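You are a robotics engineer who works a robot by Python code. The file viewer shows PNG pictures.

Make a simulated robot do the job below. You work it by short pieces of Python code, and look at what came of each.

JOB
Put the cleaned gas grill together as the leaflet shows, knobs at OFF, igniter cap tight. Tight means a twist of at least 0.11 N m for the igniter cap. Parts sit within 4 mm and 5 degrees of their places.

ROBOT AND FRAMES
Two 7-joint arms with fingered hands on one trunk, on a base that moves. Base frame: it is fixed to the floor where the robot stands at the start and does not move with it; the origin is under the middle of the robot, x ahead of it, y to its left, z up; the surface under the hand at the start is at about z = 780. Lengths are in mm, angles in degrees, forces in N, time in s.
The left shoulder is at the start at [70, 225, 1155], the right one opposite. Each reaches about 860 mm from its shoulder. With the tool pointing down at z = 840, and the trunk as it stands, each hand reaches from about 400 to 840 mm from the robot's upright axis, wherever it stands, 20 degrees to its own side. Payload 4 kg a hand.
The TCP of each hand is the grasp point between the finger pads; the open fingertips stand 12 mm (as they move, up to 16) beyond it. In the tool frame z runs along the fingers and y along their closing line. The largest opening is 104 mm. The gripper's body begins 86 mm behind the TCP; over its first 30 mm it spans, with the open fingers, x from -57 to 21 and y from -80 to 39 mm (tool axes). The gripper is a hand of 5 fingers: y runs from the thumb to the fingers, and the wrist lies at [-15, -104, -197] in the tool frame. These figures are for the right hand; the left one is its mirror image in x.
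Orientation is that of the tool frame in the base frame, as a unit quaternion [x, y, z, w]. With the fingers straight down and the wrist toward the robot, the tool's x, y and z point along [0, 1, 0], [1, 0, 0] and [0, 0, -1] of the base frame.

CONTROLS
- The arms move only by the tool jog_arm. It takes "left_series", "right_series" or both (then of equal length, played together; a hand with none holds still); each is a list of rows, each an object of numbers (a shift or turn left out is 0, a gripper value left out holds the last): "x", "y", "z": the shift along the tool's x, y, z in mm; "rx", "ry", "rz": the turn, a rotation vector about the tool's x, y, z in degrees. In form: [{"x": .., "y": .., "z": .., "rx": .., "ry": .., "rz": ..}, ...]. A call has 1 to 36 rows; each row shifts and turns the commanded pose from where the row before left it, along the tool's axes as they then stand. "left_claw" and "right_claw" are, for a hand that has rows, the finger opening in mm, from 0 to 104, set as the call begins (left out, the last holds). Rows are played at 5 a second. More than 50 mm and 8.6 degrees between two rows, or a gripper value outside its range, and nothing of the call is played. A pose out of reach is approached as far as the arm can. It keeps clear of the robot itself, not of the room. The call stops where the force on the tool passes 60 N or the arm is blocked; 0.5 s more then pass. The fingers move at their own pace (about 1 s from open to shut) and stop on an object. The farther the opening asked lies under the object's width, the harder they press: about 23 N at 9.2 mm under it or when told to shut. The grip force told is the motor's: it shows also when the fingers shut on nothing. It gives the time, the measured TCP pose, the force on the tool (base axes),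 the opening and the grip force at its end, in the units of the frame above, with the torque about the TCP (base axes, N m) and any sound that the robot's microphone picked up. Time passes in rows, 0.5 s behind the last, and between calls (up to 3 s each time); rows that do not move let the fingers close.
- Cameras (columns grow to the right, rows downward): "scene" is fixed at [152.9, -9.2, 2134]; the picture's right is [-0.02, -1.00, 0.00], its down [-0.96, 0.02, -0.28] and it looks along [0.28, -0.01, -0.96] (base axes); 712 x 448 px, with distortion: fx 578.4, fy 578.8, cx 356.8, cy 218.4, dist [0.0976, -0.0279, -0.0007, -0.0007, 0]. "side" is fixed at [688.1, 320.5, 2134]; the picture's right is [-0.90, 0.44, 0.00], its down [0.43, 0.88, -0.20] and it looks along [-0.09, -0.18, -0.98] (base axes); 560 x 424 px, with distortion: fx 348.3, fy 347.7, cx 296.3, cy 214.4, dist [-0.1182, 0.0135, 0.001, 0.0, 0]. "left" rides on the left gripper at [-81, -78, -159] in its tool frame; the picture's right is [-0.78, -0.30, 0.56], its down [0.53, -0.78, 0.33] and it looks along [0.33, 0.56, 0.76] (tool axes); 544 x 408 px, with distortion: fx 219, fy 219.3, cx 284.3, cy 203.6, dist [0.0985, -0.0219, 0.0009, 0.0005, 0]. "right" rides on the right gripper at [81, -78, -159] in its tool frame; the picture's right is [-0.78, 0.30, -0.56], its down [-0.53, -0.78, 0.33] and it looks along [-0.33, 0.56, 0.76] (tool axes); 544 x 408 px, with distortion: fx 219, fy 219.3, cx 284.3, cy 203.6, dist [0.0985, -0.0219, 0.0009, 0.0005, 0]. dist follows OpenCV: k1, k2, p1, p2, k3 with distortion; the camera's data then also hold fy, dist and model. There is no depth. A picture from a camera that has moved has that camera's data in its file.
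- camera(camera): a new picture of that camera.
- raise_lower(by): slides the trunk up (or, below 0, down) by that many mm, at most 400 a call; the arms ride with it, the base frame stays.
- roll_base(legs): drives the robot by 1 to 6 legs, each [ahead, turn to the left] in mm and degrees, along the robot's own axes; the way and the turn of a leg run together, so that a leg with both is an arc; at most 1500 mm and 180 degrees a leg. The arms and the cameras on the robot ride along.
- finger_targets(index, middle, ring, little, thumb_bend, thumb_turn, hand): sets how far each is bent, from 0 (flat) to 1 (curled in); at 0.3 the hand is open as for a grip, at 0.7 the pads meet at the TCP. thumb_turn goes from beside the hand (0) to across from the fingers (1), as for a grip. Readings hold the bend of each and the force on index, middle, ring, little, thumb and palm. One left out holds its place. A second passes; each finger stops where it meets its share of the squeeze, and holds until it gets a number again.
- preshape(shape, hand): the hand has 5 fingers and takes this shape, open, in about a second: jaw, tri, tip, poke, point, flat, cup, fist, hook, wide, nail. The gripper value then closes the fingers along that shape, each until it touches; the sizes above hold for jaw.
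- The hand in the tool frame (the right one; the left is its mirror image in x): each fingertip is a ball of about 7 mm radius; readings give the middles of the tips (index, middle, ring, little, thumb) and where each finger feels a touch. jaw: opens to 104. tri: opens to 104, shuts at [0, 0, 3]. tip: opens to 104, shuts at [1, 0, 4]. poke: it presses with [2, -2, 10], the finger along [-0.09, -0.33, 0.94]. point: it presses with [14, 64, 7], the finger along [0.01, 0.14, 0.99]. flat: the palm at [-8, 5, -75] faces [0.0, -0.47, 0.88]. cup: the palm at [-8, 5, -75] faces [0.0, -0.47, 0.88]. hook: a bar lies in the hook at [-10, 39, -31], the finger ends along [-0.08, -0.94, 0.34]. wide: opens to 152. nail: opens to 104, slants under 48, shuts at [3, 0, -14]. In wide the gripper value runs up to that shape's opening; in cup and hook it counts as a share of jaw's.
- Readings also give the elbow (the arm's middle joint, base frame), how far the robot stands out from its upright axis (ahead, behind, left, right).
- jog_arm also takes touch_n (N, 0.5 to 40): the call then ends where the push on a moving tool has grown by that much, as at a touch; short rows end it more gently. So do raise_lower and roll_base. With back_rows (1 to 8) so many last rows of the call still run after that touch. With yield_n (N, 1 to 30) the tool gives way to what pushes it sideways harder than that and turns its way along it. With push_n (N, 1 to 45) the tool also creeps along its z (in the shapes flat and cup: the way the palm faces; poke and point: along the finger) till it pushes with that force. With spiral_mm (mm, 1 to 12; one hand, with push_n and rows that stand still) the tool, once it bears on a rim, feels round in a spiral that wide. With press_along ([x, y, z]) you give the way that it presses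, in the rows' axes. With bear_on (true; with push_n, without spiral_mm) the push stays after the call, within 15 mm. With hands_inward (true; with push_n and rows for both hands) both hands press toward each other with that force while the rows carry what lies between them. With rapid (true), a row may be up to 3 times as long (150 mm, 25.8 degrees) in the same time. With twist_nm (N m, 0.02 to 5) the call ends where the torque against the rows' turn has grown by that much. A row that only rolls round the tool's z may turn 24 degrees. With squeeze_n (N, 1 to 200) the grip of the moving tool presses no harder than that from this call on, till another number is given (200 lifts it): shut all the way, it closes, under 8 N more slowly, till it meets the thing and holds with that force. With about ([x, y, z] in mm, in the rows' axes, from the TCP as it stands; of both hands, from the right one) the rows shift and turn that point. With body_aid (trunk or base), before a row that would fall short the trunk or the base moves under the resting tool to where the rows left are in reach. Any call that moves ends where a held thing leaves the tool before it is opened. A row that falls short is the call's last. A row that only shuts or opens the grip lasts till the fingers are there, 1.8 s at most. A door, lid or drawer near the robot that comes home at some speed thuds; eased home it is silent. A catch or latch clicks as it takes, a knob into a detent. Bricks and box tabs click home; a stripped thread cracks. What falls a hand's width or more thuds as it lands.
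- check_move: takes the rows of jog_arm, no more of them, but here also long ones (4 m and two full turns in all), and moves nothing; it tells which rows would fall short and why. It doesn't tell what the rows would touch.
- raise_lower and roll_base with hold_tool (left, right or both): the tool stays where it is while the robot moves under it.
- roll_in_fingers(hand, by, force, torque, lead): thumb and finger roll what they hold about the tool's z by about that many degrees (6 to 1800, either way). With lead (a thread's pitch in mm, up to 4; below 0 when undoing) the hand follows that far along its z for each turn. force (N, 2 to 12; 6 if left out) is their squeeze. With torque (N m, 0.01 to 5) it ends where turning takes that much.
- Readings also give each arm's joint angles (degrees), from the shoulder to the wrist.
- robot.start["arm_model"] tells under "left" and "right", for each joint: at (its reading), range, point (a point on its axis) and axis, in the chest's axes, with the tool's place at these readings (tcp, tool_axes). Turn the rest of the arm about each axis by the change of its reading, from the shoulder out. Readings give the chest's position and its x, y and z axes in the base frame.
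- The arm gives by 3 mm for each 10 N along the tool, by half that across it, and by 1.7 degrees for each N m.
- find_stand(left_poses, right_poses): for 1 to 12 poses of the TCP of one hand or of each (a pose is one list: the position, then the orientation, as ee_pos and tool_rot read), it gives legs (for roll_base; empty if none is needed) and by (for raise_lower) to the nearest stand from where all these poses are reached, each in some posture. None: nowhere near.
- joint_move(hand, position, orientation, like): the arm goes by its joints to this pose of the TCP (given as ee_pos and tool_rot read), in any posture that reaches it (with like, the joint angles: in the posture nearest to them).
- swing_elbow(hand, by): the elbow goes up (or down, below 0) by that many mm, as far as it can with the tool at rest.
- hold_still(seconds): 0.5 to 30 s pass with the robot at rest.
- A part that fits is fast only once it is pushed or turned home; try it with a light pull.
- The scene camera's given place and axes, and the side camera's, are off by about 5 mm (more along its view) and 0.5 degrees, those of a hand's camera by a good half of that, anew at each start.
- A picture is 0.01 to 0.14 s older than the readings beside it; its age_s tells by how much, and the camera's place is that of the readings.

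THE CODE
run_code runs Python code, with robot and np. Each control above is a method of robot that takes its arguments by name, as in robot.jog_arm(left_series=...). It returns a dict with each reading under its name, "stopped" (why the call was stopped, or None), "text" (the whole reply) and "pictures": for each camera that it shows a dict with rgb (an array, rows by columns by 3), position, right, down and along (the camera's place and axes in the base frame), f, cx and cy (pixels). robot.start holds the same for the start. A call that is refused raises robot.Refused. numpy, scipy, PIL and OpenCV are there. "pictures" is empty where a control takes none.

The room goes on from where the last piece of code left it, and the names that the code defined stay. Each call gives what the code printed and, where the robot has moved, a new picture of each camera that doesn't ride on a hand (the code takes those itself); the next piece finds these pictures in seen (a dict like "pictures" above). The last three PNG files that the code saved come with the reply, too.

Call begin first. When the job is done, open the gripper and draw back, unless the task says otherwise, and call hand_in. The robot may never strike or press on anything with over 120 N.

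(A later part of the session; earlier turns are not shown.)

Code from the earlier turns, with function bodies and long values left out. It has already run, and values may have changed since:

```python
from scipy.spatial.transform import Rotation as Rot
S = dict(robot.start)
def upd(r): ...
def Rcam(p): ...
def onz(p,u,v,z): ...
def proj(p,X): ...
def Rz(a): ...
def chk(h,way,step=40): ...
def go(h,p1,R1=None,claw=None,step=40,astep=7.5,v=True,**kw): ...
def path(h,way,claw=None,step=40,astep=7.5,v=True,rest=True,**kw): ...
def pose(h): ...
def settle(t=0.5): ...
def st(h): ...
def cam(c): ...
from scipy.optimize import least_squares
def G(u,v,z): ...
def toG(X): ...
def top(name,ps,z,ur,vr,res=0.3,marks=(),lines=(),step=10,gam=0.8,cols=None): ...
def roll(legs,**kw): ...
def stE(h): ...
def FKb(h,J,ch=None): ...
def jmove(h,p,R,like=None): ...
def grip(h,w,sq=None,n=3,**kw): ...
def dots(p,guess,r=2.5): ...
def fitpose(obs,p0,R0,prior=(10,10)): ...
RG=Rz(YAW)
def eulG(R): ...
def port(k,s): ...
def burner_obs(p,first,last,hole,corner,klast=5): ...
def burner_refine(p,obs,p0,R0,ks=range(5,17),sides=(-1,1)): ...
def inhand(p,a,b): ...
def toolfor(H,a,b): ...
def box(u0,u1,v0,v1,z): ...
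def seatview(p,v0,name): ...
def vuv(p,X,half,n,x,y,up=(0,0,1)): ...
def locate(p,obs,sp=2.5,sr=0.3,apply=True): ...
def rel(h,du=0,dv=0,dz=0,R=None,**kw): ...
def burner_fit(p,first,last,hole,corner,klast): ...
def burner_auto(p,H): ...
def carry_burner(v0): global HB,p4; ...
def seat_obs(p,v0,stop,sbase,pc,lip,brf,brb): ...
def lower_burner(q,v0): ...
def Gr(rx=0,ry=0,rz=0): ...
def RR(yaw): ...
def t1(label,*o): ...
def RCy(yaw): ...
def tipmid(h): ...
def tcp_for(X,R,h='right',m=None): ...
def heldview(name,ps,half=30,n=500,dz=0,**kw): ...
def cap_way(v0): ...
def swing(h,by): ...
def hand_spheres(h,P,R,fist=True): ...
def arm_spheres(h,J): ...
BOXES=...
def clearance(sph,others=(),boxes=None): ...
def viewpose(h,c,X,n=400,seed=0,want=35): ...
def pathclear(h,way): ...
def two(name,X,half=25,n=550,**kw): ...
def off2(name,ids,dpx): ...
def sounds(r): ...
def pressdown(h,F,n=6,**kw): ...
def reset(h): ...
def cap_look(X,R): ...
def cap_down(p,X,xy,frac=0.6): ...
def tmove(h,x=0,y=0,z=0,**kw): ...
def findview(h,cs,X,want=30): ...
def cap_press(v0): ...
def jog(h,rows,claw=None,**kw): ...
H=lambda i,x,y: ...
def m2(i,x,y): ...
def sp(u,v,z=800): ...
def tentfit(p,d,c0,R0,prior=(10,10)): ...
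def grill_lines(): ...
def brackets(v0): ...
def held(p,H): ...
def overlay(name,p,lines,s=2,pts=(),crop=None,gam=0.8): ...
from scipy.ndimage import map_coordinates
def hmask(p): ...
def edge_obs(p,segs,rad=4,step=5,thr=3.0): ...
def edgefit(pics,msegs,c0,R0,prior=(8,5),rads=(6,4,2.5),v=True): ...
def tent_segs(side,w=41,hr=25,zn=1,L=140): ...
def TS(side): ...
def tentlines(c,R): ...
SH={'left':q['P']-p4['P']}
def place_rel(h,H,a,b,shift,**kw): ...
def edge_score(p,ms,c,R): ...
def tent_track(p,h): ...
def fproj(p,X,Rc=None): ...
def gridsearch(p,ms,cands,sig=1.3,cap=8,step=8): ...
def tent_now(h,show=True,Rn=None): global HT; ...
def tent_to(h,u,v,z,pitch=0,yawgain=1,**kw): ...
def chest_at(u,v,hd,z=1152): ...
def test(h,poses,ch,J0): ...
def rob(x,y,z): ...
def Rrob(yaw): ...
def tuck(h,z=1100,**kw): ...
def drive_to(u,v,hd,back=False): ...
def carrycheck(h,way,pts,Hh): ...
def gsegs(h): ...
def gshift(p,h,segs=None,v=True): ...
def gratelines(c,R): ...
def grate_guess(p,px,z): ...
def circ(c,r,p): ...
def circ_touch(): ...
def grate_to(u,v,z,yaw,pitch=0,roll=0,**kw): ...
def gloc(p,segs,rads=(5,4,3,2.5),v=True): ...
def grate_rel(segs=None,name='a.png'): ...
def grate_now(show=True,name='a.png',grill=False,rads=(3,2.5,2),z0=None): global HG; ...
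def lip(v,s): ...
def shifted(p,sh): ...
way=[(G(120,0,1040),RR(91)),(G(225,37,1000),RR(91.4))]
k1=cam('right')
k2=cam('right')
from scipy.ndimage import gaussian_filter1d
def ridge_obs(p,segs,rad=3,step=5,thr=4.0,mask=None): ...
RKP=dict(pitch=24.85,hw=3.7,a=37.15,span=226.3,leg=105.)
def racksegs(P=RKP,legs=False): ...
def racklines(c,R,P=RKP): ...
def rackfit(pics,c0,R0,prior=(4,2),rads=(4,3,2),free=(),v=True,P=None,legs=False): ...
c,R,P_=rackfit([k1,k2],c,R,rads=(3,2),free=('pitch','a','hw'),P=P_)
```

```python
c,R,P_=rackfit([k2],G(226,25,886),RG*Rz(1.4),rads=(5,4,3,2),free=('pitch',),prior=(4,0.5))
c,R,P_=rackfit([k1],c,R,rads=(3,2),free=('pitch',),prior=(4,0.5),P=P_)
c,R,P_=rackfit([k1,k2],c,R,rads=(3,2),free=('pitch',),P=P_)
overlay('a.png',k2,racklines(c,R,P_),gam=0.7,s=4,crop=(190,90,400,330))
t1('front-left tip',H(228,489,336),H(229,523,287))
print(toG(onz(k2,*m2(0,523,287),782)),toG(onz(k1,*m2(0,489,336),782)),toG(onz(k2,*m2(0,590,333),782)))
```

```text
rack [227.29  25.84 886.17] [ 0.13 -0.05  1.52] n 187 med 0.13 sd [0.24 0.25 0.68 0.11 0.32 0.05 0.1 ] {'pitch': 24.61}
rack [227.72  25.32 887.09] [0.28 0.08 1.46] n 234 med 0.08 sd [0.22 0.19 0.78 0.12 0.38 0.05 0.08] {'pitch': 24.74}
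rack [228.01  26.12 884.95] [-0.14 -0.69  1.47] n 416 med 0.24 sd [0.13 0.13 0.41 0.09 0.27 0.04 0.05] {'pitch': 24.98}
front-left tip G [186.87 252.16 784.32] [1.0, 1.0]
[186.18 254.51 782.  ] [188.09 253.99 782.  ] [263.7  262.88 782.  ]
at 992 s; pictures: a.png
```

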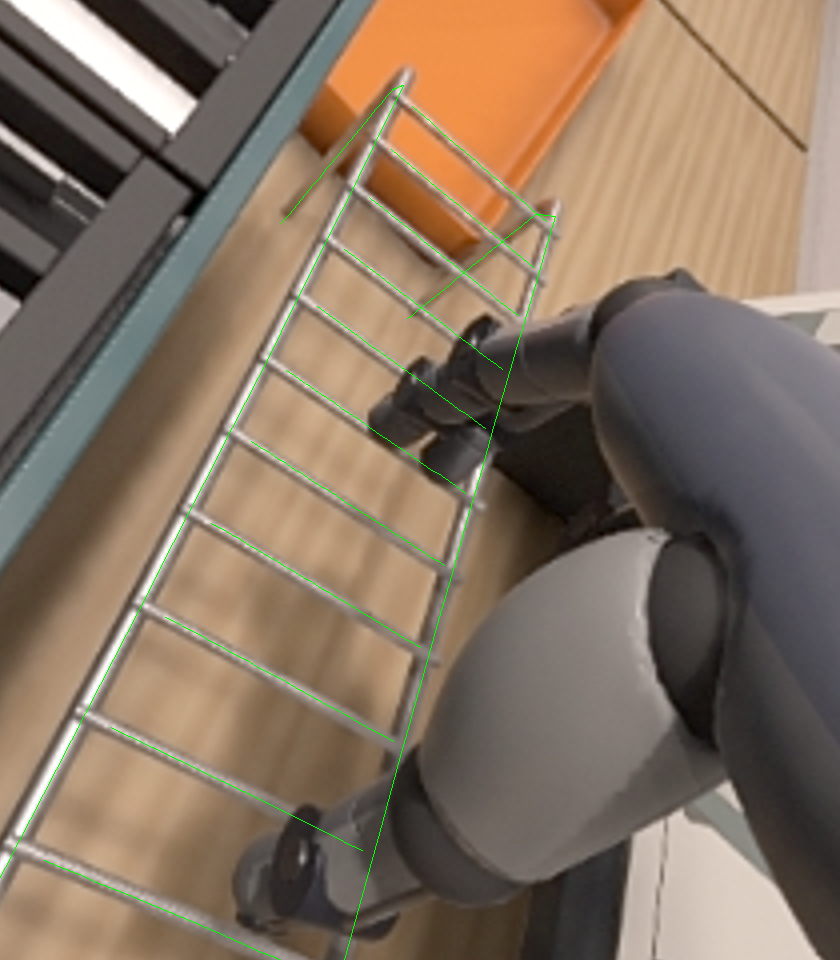

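```python
RKP.update(pitch=24.7,leg=104.5)
a,b,_=rackfit([k2],G(227.3,25.8,886.2),RG*Rz(1.5),rads=(3,2),prior=(4,0.5))
grip('right',84)
Rk=RR(90+eulG(b)[2])
go('right',a+b.apply([0.3,12.35,0])+[0,0,16],Rk,step=8); p=cam('right')
a,b,_=rackfit([p],a,b,rads=(3,2),prior=(4,0.5)); print(inhand(p,a,b)[0])
S['right_touch']=None
r=go('right',a+b.apply([0.3,12.35,0])+[0,0,2.2],Rk,step=2,touch_n=2.5); print(sounds(r)); p=cam('right')
a,b,_=rackfit([p],a,b,rads=(3,2),prior=(4,0.5)); print(inhand(p,a,b)[0]); circ_touch()
overlay('a.png',p,racklines(a,b),gam=0.7)
```

```text
rack [227.42  26.08 885.61] [ 0.1  -0.25  1.5 ] n 185 med 0.12 sd [0.1  0.06 0.25 0.1  0.27 0.05] {}
right t=994.0 est=[670.04   7.11 915.51] d=[ 0.16 -0.91  0.59] q=[0.056, 0.998, -0.001, -0.002] F=[-0.1, -0.1, -0.4] T=[0.01, -0.04, 0.01] gap=84.8 gf=0.1 ff=[0.1, 0.1, 0.0, 0.0, 0.0, 0.1] elb=[477.3, -331.1, 1045.8] J=[65.7, 35.1, -57.4, 82.1, 86.0, -72.1, -30.9]
   tips [[9.3, 49.2, 4.1], [-7.5, 49.0, 4.2], [-25.1, -6.9, -55.3], [-36.3, -7.8, -60.9], [-0.4, -50.3, 3.0]]
right t=995.2 est=[669.83   9.25 902.  ] d=[ 0.77 -0.45  0.7 ] q=[0.055, 0.998, -0.001, 0.003] F=[-0.2, 0.6, -0.7] T=[0.05, 0.02, 0.01] gap=84.8 gf=0.0 ff=[0.1, 0.0, 0.0, 0.0, 0.0, 0.1] elb=[474.4, -328.8, 1040.6] J=[64.5, 34.8, -57.8, 81.9, 85.0, -70.7, -31.5]
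rack [226.61  25.45 885.19] [ 0.08 -0.05  1.58] n 176 med 0.15 sd [0.1  0.06 0.23 0.09 0.24 0.05] {}
[  1.59 -12.76  16.81]
right t=997.6 est=[668.6    8.79 887.77] d=[ 0.2  -0.49  0.93] q=[0.055, 0.998, -0.001, 0.003] F=[0.6, 0.5, 0.4] T=[-0.01, -0.02, -0.02] gap=84.8 gf=0.1 ff=[0.1, 0.0, 0.1, 0.0, 0.0, 0.0] elb=[474.8, -329.9, 1035.3] J=[62.9, 35.0, -58.0, 82.2, 84.3, -69.4, -31.9]
[]
rack [227.86  25.92 885.07] [ 0.1  -0.06  1.6 ] n 173 med 0.18 sd [0.1  0.06 0.23 0.09 0.22 0.05] {}
[ -0.87 -11.73   2.71]
   touch None tips [[9.3, 49.2, 4.1], [-7.5, 49.0, 4.2], [-0.4, -50.3, 3.0]] F [0.6, 0.5, 0.4]
at 998 s; pictures: scene, side, a.png
```

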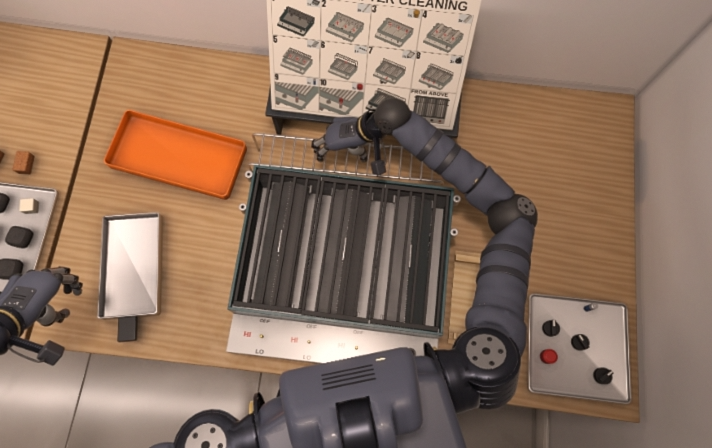

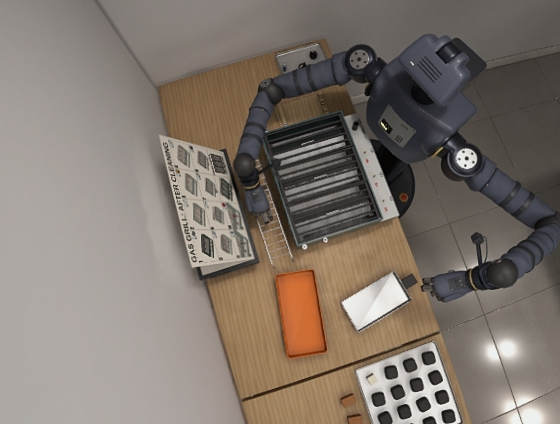

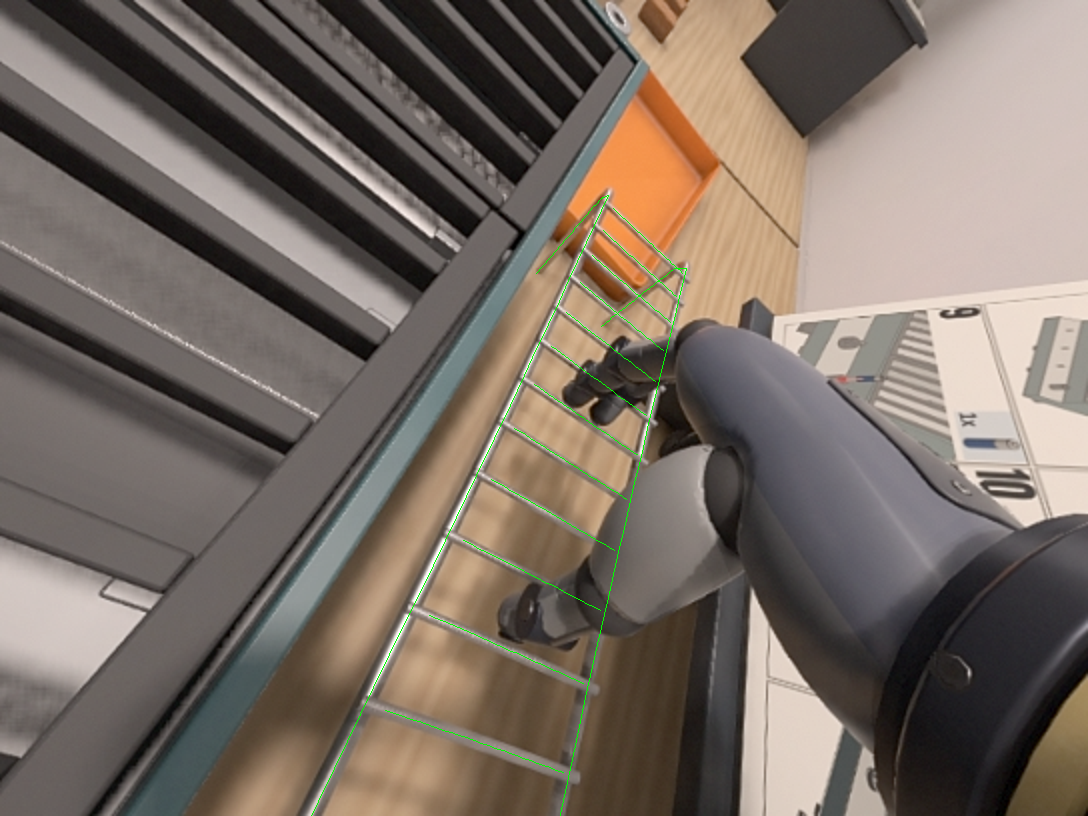

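```python
grip('right',80)
r=go('right',pose('right')[0]+pose('right')[1].apply([-0.6,0.3,2.0]),None,step=1,touch_n=3); circ_touch()
r=grip('right',0,200,n=5); circ_touch()
p=cam('right'); a,b,_=rackfit([p],a,b,rads=(3,2),prior=(4,1)); HR=inhand(p,a,b); print(HR[0])
r=rel('right',0,0,15,step=3); print(sounds(r)); circ_touch()
def rack_now(show=True,name='a.png',rads=(5,4,3,2),extra=()):
    global HR
    p=cam('right'); a,b,_=rackfit([p],*held(p,HR),rads=rads,prior=(3,2)); HR=inhand(p,a,b)
    print('   in hand',HR[0],(RR(90)*HR[1]*RG.inv()).as_rotvec(degrees=True),'tips',{n:toG(a+SH['right']+b.apply([s*37.15,t*226.3,-104.5])).round(1).tolist() for n,s,t in (('FL',-1,1),('BL',1,1),('FR',-1,-1),('BR',1,-1))})
    if show: overlay(name,p,racklines(a,b)+list(extra),gam=0.7)
    return p,a,b
p,a,b=rack_now()
```

```text
right t=999.4 est=[668.6    8.79 887.77] d=[ 0.   -0.09  0.73] q=[0.055, 0.998, -0.001, 0.003] F=[-0.6, -0.5, 0.8] T=[0.0, -0.02, -0.01] gap=78.8 gf=0.9 ff=[0.0, 0.5, 0.0, 0.0, 0.6, 0.0] elb=[474.8, -329.9, 1035.3] J=[62.9, 34.9, -58.0, 82.2, 84.3, -69.3, -31.9]
   tips [[9.4, 46.5, 3.8], [-7.8, 45.9, 3.8], [-24.8, -6.5, -58.0], [-36.6, -8.2, -65.1], [0.0, -45.4, 3.5]]
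right t=1000.9 est=[669.39   8.78 885.8 ] d=[ 0.51 -0.78  0.1 ] q=[0.055, 0.998, -0.001, 0.003] F=[0.7, 0.0, -0.1] T=[0.02, -0.01, -0.01] gap=79.4 gf=0.1 ff=[0.0, 0.1, 0.0, 0.1, 0.2, 0.0] elb=[475.2, -331.3, 1031.7] J=[62.8, 34.7, -58.1, 81.8, 84.2, -69.2, -32.2]
   touch [None, [-8.1, 39.9, 3.1], None, None, [0.3, -38.9, 3.3]] tips [[9.4, 46.5, 3.8], [-7.9, 47.5, 3.5], [-0.2, -47.2, 2.9]] F [0.7, 0.0, -0.1]
right t=1003.8 est=[669.37   8.78 885.84] d=[-0.07  0.02  0.16] q=[0.056, 0.998, -0.001, -0.001] F=[0.3, -0.3, 0.4] T=[-0.22, 0.08, -0.03] gap=67.8 gf=22.6 ff=[11.4, 10.5, 0.1, 0.0, 21.6, 0.0] elb=[475.2, -331.3, 1031.7] J=[62.9, 34.6, -58.1, 81.6, 84.3, -69.5, -32.2]
   tips [[9.1, 43.9, 4.3], [-8.9, 41.3, 3.7], [-24.6, -5.1, -64.4], [-36.8, -6.2, -70.5], [0.3, -41.3, 3.8]]
   touch [[9.5, 41.2, -2.0], [-7.7, 42.1, -0.9], None, None, [0.4, -38.5, 0.4]] tips [[9.1, 43.9, 4.3], [-8.9, 41.3, 3.7], [0.3, -41.3, 3.8]] F [0.3, -0.3, 0.4]
rack [229.31  26.75 884.71] [-0.03 -3.72  1.4 ] n 122 med 0.19 sd [0.15 0.07 0.34 0.14 0.41 0.07] {}
[ -1.58 -11.02   1.14]
right t=1005.8 est=[669.54   9.01 901.07] d=[0.66 0.89 0.93] q=[0.056, 0.998, -0.001, 0.001] F=[-0.3, 0.6, -3.7] T=[-0.03, 0.02, 0.02] gap=61.2 gf=22.9 ff=[13.8, 6.3, 0.0, 0.1, 20.0, 0.0] elb=[473.8, -330.0, 1036.8] J=[64.1, 34.8, -57.4, 82.3, 84.9, -70.8, -31.2]
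[]
   touch [[8.4, 42.0, -9.2], [-8.1, 42.2, -9.3], None, None, [0.4, -35.8, -1.5]] tips [[8.2, 42.5, 3.8], [-9.0, 35.7, 2.8], [0.3, -38.6, 2.3]] F [-0.3, 0.6, -3.7]
rack [229.85  28.82 902.59] [-0.72 -4.7   0.66] n 123 med 0.15 sd [0.19 0.13 0.45 0.14 0.46 0.07] {}
   in hand [-2.03 -9.21 -1.5 ] [-1.33 -4.47 -0.9 ] tips {'FL': [199.0, 253.5, 792.6], 'BL': [273.1, 254.3, 798.7], 'FR': [203.8, -199.1, 798.2], 'BR': [277.8, -198.2, 804.3]}
at 1006 s; pictures: scene, side, a.png
```

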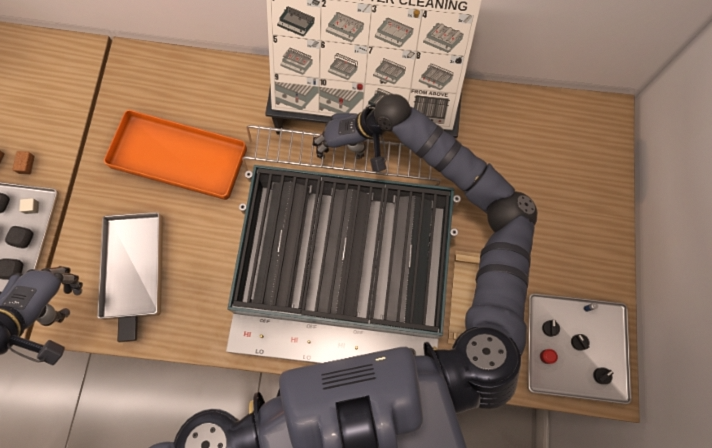

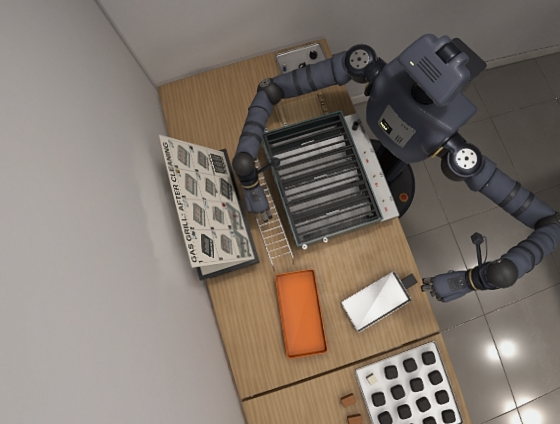

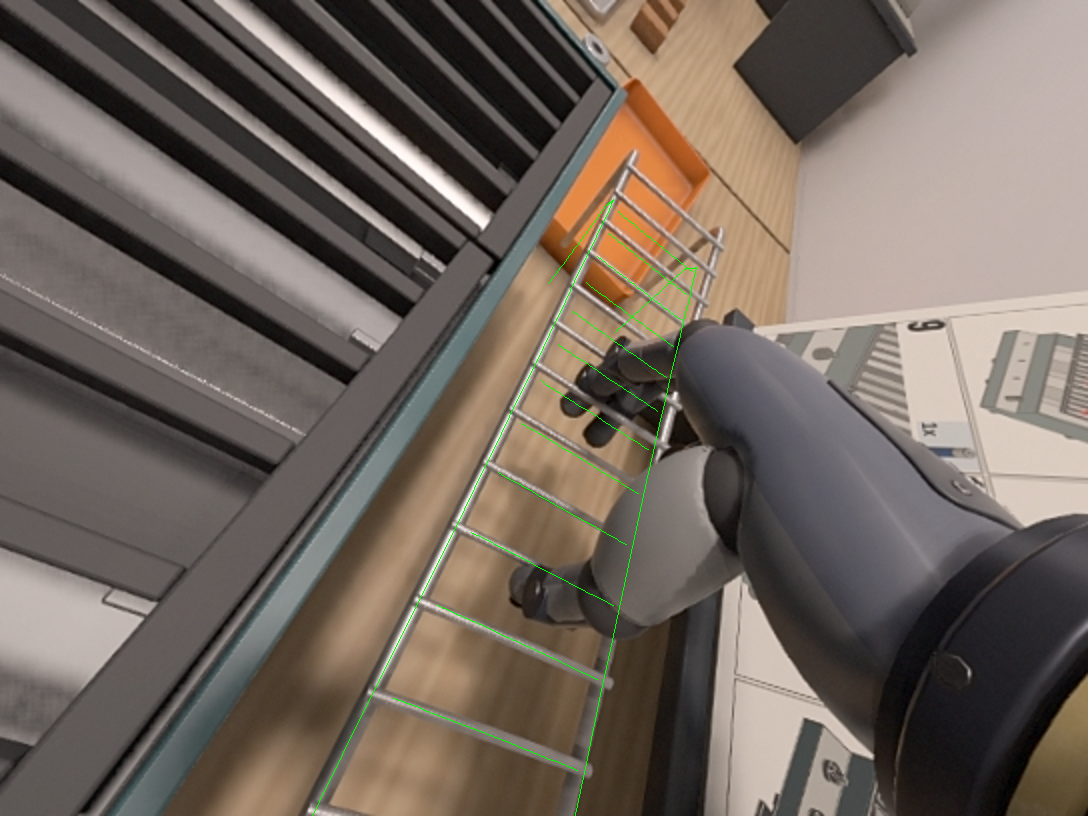

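```python
import inspect
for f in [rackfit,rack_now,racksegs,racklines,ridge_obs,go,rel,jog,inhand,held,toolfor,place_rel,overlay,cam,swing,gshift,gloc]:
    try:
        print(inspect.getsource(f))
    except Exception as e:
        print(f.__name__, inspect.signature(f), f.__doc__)
print(RKP)
st()
```

```text
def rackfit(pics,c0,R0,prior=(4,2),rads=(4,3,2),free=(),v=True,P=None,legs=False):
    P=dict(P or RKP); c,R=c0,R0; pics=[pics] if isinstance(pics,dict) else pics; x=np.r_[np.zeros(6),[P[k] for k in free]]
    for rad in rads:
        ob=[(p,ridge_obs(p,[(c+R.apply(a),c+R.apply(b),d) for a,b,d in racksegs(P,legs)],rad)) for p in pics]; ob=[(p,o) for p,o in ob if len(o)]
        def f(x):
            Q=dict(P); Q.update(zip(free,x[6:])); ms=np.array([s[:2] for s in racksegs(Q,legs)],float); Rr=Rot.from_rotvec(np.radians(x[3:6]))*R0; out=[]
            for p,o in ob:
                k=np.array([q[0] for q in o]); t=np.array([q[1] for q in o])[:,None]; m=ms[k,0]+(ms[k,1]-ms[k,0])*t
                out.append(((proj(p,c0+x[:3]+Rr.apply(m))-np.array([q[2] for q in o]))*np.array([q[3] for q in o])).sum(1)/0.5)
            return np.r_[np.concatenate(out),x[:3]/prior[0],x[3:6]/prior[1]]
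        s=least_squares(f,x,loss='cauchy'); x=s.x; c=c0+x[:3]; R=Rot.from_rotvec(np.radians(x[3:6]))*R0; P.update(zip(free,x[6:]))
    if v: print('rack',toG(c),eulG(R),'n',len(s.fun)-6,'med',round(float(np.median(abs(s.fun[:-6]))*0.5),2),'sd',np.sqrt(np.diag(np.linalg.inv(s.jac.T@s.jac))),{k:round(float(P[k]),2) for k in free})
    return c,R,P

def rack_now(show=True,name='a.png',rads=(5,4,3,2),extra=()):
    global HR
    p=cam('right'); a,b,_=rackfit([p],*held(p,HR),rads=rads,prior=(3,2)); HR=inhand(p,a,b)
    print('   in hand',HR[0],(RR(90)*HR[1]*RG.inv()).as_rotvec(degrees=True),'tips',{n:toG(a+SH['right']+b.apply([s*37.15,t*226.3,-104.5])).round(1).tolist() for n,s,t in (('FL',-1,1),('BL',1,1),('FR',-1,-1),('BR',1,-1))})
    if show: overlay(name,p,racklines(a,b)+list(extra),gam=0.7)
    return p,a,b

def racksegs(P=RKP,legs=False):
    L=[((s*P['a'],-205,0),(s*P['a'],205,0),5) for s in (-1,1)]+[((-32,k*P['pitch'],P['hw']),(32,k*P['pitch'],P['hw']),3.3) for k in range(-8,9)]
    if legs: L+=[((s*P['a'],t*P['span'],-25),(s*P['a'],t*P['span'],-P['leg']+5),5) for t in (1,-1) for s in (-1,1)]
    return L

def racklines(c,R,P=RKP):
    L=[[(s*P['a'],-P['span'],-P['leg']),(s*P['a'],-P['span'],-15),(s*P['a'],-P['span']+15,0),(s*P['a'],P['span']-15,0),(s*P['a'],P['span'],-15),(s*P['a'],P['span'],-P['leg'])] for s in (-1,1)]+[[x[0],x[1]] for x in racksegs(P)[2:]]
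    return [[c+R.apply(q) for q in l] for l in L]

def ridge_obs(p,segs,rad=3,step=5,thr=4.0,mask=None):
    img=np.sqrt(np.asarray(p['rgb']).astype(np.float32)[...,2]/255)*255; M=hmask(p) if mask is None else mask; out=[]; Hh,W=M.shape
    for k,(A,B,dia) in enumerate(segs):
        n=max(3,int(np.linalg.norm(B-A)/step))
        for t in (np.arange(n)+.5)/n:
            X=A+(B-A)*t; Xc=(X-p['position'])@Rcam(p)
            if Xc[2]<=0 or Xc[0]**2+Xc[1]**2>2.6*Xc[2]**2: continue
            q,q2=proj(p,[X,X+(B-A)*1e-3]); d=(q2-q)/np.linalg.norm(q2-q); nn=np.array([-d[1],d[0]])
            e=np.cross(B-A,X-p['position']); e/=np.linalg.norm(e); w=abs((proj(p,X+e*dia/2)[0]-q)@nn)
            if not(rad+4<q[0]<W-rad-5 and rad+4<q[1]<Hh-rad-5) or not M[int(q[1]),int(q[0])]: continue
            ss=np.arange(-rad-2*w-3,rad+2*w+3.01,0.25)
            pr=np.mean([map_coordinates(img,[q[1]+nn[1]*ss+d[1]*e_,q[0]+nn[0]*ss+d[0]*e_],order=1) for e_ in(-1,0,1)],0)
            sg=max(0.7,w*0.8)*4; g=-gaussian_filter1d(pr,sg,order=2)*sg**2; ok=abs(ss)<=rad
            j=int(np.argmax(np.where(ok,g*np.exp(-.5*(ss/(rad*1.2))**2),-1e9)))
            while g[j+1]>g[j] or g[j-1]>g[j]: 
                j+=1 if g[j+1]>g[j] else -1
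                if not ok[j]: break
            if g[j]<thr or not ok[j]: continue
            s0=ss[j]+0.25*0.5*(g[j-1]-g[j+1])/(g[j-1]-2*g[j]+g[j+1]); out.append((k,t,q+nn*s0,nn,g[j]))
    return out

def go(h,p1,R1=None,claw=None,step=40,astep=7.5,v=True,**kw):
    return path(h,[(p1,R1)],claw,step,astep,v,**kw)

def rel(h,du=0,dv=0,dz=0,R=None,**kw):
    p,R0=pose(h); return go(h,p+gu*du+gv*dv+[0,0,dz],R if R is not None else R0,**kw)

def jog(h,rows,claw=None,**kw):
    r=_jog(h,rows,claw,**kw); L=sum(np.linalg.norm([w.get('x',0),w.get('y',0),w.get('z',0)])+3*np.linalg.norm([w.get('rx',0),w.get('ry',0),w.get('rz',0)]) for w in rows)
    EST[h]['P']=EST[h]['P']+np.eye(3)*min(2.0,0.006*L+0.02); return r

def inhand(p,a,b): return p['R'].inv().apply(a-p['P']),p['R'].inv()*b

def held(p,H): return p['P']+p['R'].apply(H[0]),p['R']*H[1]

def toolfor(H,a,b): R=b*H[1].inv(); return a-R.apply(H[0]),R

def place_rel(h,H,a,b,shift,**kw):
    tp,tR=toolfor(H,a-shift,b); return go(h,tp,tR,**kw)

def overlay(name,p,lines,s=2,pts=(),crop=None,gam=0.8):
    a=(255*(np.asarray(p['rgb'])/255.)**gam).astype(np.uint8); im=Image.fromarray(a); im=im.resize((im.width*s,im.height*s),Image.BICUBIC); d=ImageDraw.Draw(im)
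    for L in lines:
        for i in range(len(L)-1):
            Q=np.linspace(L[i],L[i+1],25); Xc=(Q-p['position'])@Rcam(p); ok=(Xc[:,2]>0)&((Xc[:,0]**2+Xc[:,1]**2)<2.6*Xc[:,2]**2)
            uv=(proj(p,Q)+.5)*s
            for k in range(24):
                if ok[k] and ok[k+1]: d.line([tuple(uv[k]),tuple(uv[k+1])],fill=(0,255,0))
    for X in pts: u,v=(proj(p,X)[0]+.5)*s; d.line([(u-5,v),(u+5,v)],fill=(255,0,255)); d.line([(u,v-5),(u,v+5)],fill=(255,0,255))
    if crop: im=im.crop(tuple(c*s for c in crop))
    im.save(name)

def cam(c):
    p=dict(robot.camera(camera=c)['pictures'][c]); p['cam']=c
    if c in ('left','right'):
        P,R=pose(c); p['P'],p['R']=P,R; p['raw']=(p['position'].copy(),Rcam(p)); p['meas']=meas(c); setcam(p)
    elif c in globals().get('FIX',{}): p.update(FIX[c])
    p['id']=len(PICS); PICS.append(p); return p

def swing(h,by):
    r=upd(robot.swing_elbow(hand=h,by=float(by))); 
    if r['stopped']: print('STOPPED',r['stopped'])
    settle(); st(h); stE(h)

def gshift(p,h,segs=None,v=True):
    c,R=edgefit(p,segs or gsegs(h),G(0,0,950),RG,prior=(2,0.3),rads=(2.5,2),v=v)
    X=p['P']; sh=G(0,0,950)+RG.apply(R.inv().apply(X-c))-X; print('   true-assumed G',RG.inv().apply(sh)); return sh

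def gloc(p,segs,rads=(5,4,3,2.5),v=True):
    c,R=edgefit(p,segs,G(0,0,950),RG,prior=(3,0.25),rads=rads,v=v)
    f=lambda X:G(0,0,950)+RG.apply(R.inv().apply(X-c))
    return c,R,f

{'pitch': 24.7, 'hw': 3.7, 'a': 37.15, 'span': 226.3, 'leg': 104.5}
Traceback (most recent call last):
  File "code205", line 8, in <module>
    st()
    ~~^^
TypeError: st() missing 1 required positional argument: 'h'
at 1006 s; pictures: none, as the robot has not moved
```

```python
st('right'); p=cam('right')
best=None
for rx in (2,4,6,8):
  for ry in (-5,0,5):
    for dz in (0,):
      c0=G(227.5,27,905); R0=RG*Rot.from_euler('xyz',[rx,ry,1.5],degrees=True)
      c,R,_=rackfit([p],c0,R0,rads=(6,4,3,2),prior=(6,4))
```

```text
right t=1005.8 est=[669.54   9.01 901.07] d=[0.66 0.89 0.93] q=[0.056, 0.998, -0.001, 0.001] F=[-0.3, 0.6, -3.7] T=[-0.03, 0.02, 0.02] gap=61.2 gf=22.9 ff=[13.8, 6.3, 0.0, 0.1, 20.0, 0.0] elb=[473.8, -330.0, 1036.8] J=[64.1, 34.8, -57.4, 82.3, 84.9, -70.8, -31.2]
rack [229.33  28.97 903.89] [ 1.67 -3.43  1.18] n 119 med 0.19 sd [0.19 0.1  0.46 0.12 0.46 0.06] {}
rack [229.33  28.95 904.02] [ 1.64 -3.53  1.18] n 117 med 0.21 sd [0.19 0.1  0.44 0.12 0.46 0.06] {}
rack [228.49  28.98 901.66] [1.56 4.4  1.36] n 119 med 0.19 sd [0.19 0.07 0.52 0.23 0.67 0.08] {}
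rack [228.29  28.9  907.74] [ 5.39 -3.6   1.98] n 175 med 0.12 sd [0.09 0.06 0.19 0.08 0.21 0.05] {}
rack [228.29  28.9  907.74] [ 5.39 -3.59  1.98] n 175 med 0.13 sd [0.09 0.06 0.19 0.08 0.21 0.05] {}
rack [228.29  28.9  907.74] [ 5.39 -3.59  1.98] n 175 med 0.13 sd [0.09 0.06 0.19 0.08 0.21 0.05] {}
rack [228.3   28.9  907.74] [ 5.39 -3.6   1.98] n 175 med 0.12 sd [0.09 0.06 0.19 0.08 0.21 0.05] {}
rack [228.29  28.9  907.74] [ 5.39 -3.59  1.98] n 175 med 0.13 sd [0.09 0.06 0.19 0.08 0.21 0.05] {}
rack [228.3   28.9  907.74] [ 5.39 -3.59  1.98] n 175 med 0.13 sd [0.09 0.06 0.19 0.08 0.21 0.05] {}
rack [228.3   28.9  907.74] [ 5.39 -3.6   1.98] n 175 med 0.12 sd [0.09 0.06 0.19 0.08 0.21 0.06] {}
rack [228.3   28.9  907.74] [ 5.39 -3.59  1.98] n 175 med 0.13 sd [0.09 0.06 0.19 0.08 0.21 0.05] {}
rack [228.3   28.9  907.74] [ 5.39 -3.59  1.98] n 175 med 0.12 sd [0.09 0.06 0.19 0.08 0.21 0.05] {}
at 1006 s; pictures: none, as the robot has not moved
```

```python
HR=inhand(p,c,R); p,a,b=rack_now(rads=(3,2))
ps=cam('side'); overlay('b.png',ps,racklines(a,b),s=3,crop=(150,100,450,350))
pl=cam('left'); overlay('c.png',pl,racklines(a,b))
```

```text
rack [228.3   28.9  907.73] [ 5.39 -3.59  1.98] n 175 med 0.12 sd [0.09 0.06 0.19 0.08 0.21 0.05] {}
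   in hand [-0.49 -9.09 -6.65] [ 4.93 -4.2   0.61] tips {'FL': [188.3, 262.8, 822.8], 'BL': [262.4, 265.3, 827.4], 'FR': [206.5, -187.5, 780.4], 'BR': [280.6, -184.9, 785.0]}
at 1006 s; pictures: a.png, b.png, c.png
```

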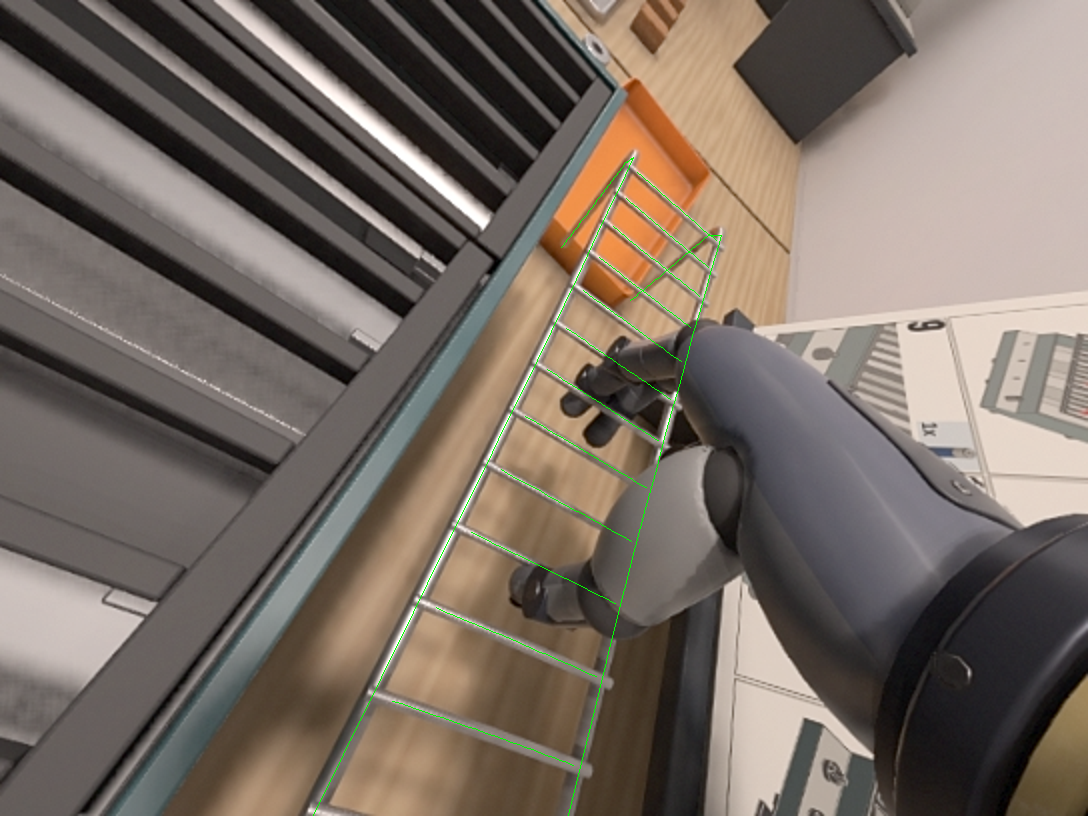

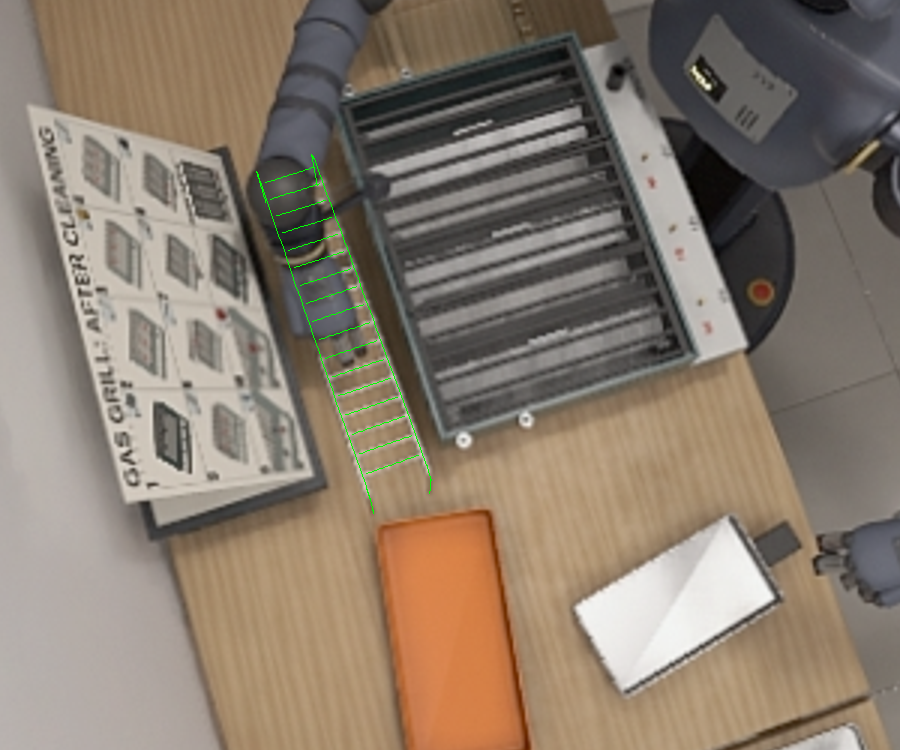

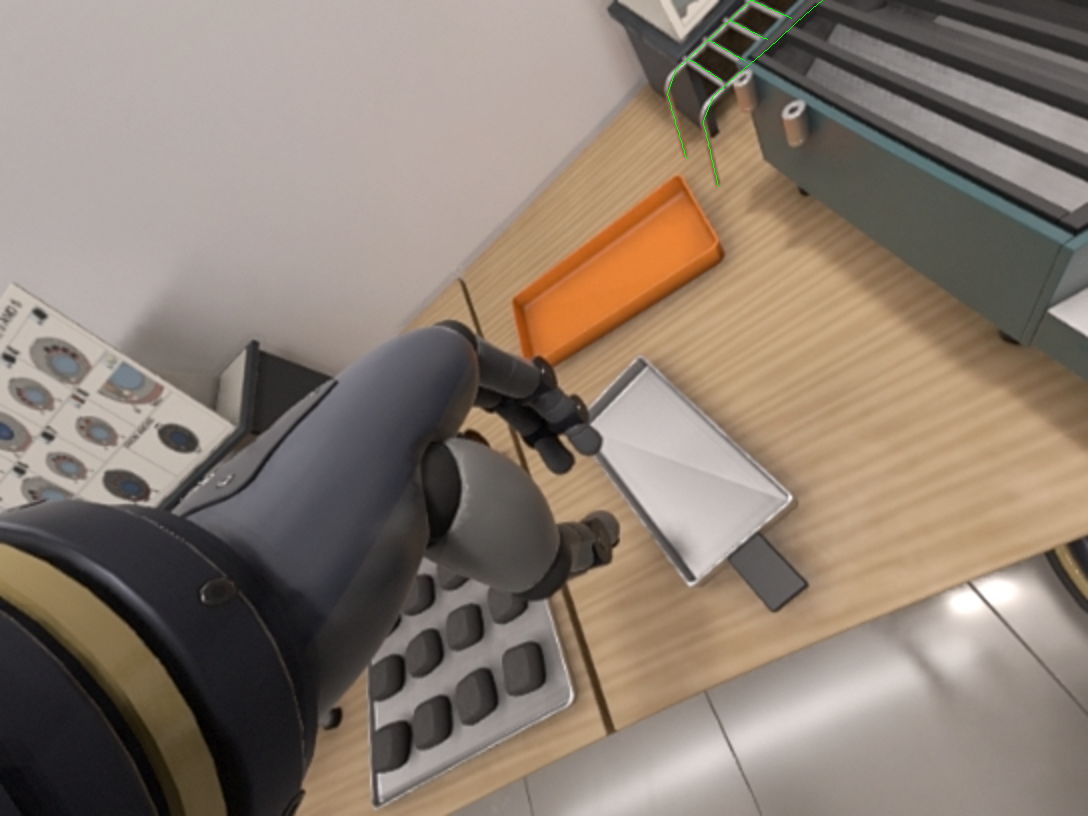

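```python
r=place_rel('right',HR,G(226,28,915),RG*Rot.from_euler('xyz',[0,0,1],degrees=True),np.zeros(3),step=4,astep=1.0,touch_n=6)
settle(); st('right'); p,a,b=rack_now(rads=(5,4,3,2)); print(S['right_touch'])
```

```text
right t=1008.1 est=[666.8    7.81 907.56] d=[0.8  1.59 0.54] q=[0.064, 0.996, -0.044, -0.031] F=[-0.3, 0.0, -4.3] T=[0.01, -0.03, 0.02] gap=63.6 gf=22.3 ff=[15.6, 5.4, 0.0, 0.0, 21.0, 0.0] elb=[487.6, -315.0, 1050.0] J=[67.4, 32.2, -59.1, 78.7, 85.1, -76.6, -28.2]
right t=1008.6 est=[666.8    7.81 907.56] d=[0.8  1.49 0.44] q=[0.064, 0.996, -0.044, -0.031] F=[0.2, -0.5, -3.8] T=[0.05, 0.0, 0.0] gap=64.2 gf=23.1 ff=[16.0, 5.0, 0.0, 0.0, 20.9, 0.1] elb=[485.4, -313.5, 1047.0] J=[67.4, 32.2, -59.0, 78.7, 85.1, -76.6, -28.2]
rack [225.85  28.41 914.33] [ 1.01 -1.13  0.88] n 173 med 0.12 sd [0.08 0.06 0.2  0.08 0.22 0.04] {}
   in hand [-0.38 -8.61 -6.02] [ 5.78 -5.45  0.48] tips {'FL': [187.2, 256.0, 813.1], 'BL': [261.5, 257.1, 814.6], 'FR': [194.3, -196.5, 805.1], 'BR': [268.6, -195.4, 806.6]}
[[9.7, 42.8, -9.4], [-8.7, 43.2, -10.1], None, None, [0.9, -35.8, -0.8]]
at 1009 s; pictures: scene, side, a.png
```

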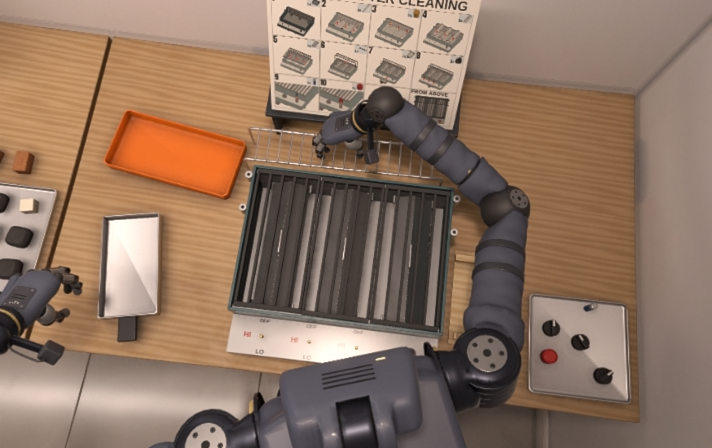

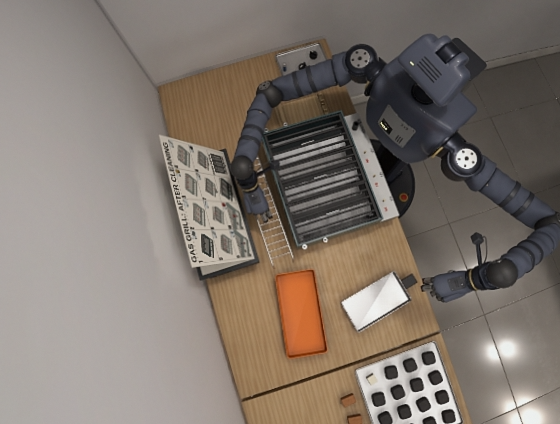

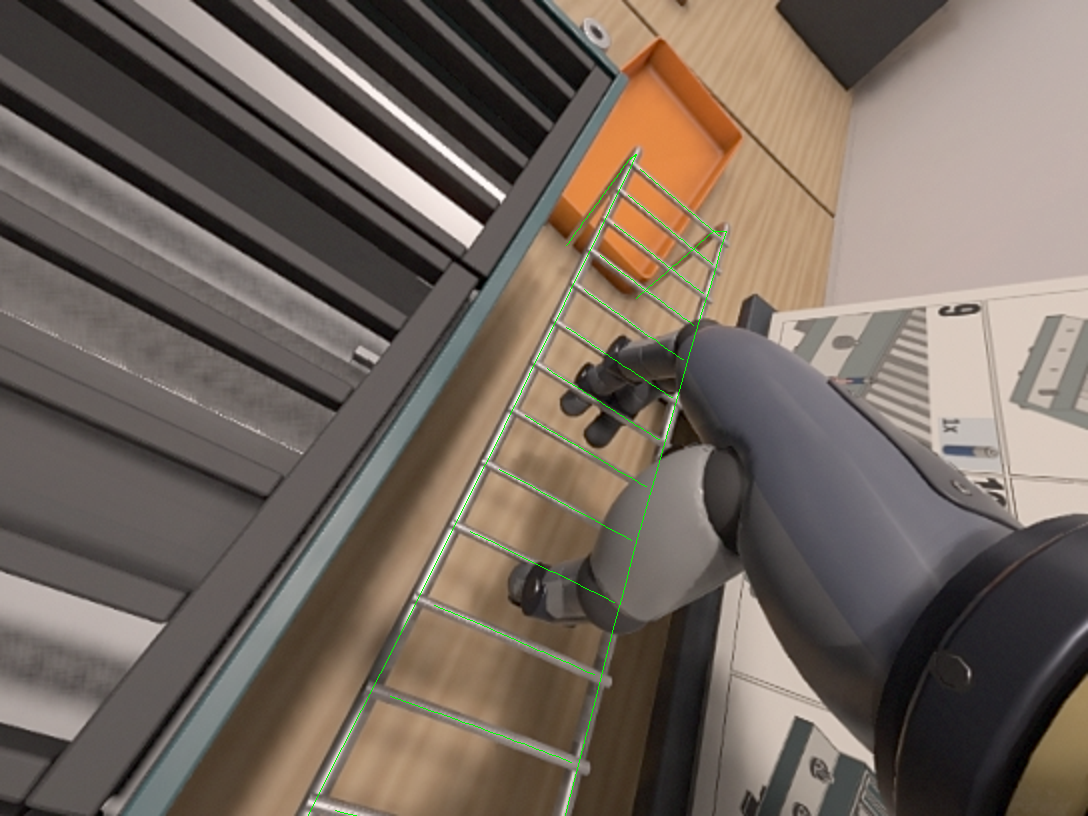

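```python
r=upd(robot.hold_still(seconds=4)); st('right'); print(S['right_touch']); p,a,b=rack_now(show=False,rads=(3,2))
Rk=RG
way=[toolfor(HR,G(222,25,960),Rk),toolfor(HR,G(218,20,1030),Rk),toolfor(HR,G(205,10,1085),Rk),toolfor(HR,G(150,0,1090),Rk),toolfor(HR,G(97.2,0,1085),Rk),toolfor(HR,G(97.2,0,1030),Rk)]
```

```text
right t=1012.6 est=[666.8    7.81 907.56] d=[0.8  1.49 0.44] q=[0.064, 0.996, -0.044, -0.031] F=[-0.2, 0.3, -4.1] T=[0.03, -0.01, 0.02] gap=63.4 gf=23.0 ff=[15.5, 5.0, 0.1, 0.0, 20.6, 0.0] elb=[485.4, -313.5, 1047.0] J=[67.4, 32.2, -59.0, 78.7, 85.1, -76.6, -28.2]
[[10.2, 42.5, -8.9], [-9.2, 42.8, -9.2], None, None, [0.0, -34.8, -1.7]]
rack [226.43  28.57 914.4 ] [ 0.87 -0.99  1.51] n 173 med 0.11 sd [0.08 0.06 0.19 0.08 0.21 0.04] {}
   in hand [-0.95 -8.47 -6.14] [ 5.65 -5.32  1.11] tips {'FL': [185.0, 255.4, 812.7], 'BL': [259.3, 257.4, 814.0], 'FR': [197.1, -197.0, 805.8], 'BR': [271.4, -195.0, 807.1]}
at 1013 s; pictures: scene, side
```

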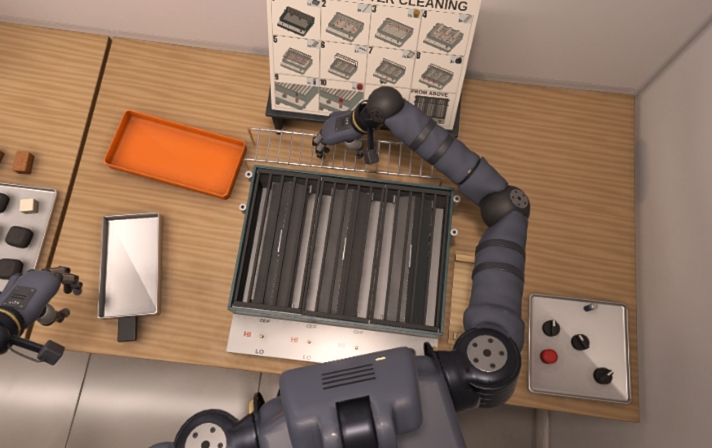

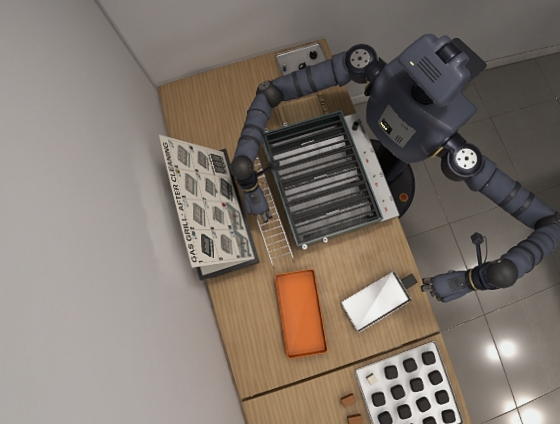

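```python
def inh():
    global HR
    p=cam('right'); a,b,_=rackfit([p],*held(p,HR),rads=(3,2),prior=(3,2),v=False); HR=inhand(p,a,b)
    print(round(S['time'] if 'time' in S else 0,1),HR[0].round(1),(RR(90)*HR[1]*RG.inv()).as_rotvec(degrees=True).round(2))
for i in range(8):
    r=upd(robot.hold_still(seconds=0.5)); inh(); print('    ',S.get('right_finger_forces'),S.get('right_finger_bends'))
print([k for k in S if k.startswith('right')])
```

```text
0 [-0.5 -8.6 -6.1] [ 5.66 -5.29  0.54]
     None None
0 [-0.5 -8.6 -6.2] [ 5.65 -5.31  0.54]
     None None
0 [-0.4 -8.6 -6.1] [ 5.69 -5.22  0.53]
     None None
0 [-0.4 -8.6 -6.1] [ 5.69 -5.23  0.53]
     None None
0 [-0.4 -8.6 -6.1] [ 5.69 -5.23  0.53]
     None None
0 [-0.8 -8.4 -6.3] [ 5.46 -4.47  0.97]
     None None
0 [-0.7 -8.4 -6.3] [ 5.41 -4.41  0.96]
     None None
0 [-0.7 -8.4 -6.3] [ 5.42 -4.38  0.96]
     None None
['right_ee_pos', 'right_tool_rot', 'right_ft_force', 'right_wrist_torque', 'right_finger_gap', 'right_grip_force', 'right_shape', 'right_bend', 'right_finger forces', 'right_fingertips', 'right_joint angles', 'right_elbow', 'right_mean force', "right joints allow a turn about the tool's z of", 'right_touch']
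at 1017 s; pictures: scene, side
```

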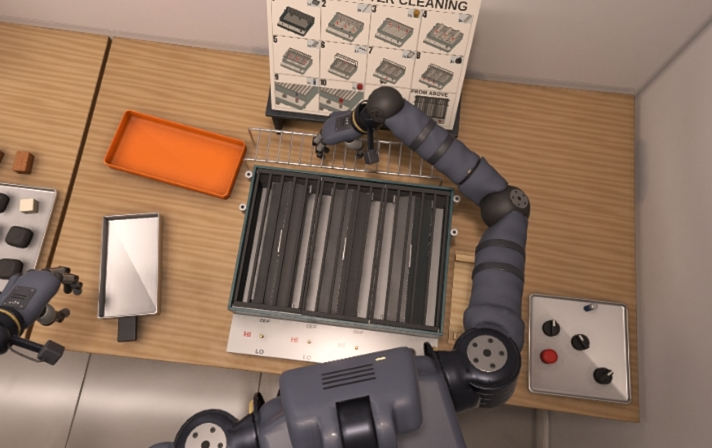

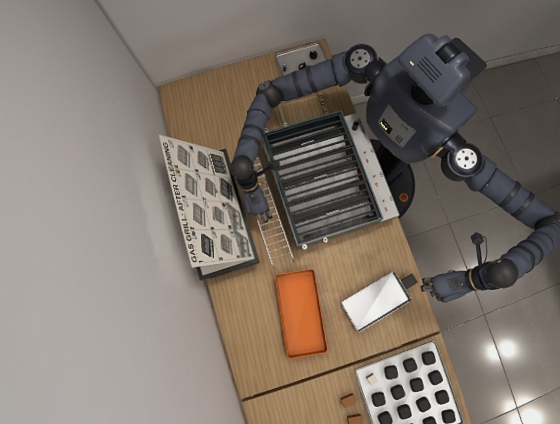

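```python
pts=[(s*37.15,t*226.3,z) for s in (-1,1) for t in (-1,1) for z in (-104.5,-50,0)]+[(s*40,y,0) for s in (-1,1) for y in (-150,-75,0,75,150)]
print([ (k if isinstance(BOXES,dict) else i) for i,k in enumerate(BOXES)]); print(BOXES)
way=[toolfor(HR,G(222,25,960),Rk),toolfor(HR,G(215,20,1030),Rk),toolfor(HR,G(208,10,1085),Rk),toolfor(HR,G(150,0,1090),Rk),toolfor(HR,G(97.2,0,1085),Rk),toolfor(HR,G(97.2,0,1030),Rk)]
carrycheck('right',way,pts,HR)
```

```text
[0, 1, 2, 3, 4, 5, 6]
[(-157, 157, -236, 236, 782, 956), (-245, -157, -218, 218, 782, 935), (-275, 700, -690, 1500, 0, 800), (295, 700, -225, 225, 782, 930), (-2000, 2000, -900, -675, 0, 2500), (525, 900, -900, 2000, 0, 2500), (195, 280, -235, 235, 782, 875)]
[223.  35. 930.] -6 31 [  93. -307. 1059.] 0 [ 69.  32. -58.  80.  85. -79. -26.]
[221.  33. 953.] 0 48 [  95. -307. 1069.] 0 [ 71.  33. -58.  81.  86. -81. -24.]
[219.  31. 976.] 4 63 [  98. -306. 1079.] 0 [ 73.  33. -57.  81.  87. -83. -22.]
[ 216.   29. 1000.] 23 78 [ 100. -305. 1090.] 0 [ 76.  33. -56.  81.  88. -86. -21.]
[ 214.   28. 1023.] 21 95 [ 102. -304. 1101.] 0 [ 78.  33. -55.  81.  89. -88. -20.]
[ 210.   23. 1050.] 17 117 [ 104. -303. 1113.] 0 [ 80.  32. -54.  81.  90. -91. -19.]
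[ 207.   18. 1078.] 28 138 [ 106. -302. 1127.] 0 [ 83.  32. -53.  81.  92. -93. -18.]
[ 178.   13. 1080.] 27 134 [ 103. -315. 1123.] 0 [ 82.  35. -52.  89.  93. -93. -12.]
[ 149.    8. 1083.] 30 132 [ 101. -326. 1120.] 0 [ 81.  37. -52.  96.  94. -93.  -7.]
[ 123.    8. 1080.] 27 129 [ 100. -332. 1117.] 0 [ 80.  37. -51. 102.  94. -93.  -2.]
[  96.    8. 1078.] 24 127 [  99. -335. 1114.] 0 [ 80.  38. -51. 107.  94. -92.   2.]
[  96.    8. 1050.] 0 99 [  95. -343. 1099.] 0 [ 76.  39. -52. 109.  92. -90.   1.]
[  96.    8. 1023.] 0 72 [  90. -349. 1085.] 0 [ 73.  40. -53. 110.  89. -87.   0.]
at 1017 s; pictures: none, as the robot has not moved
```

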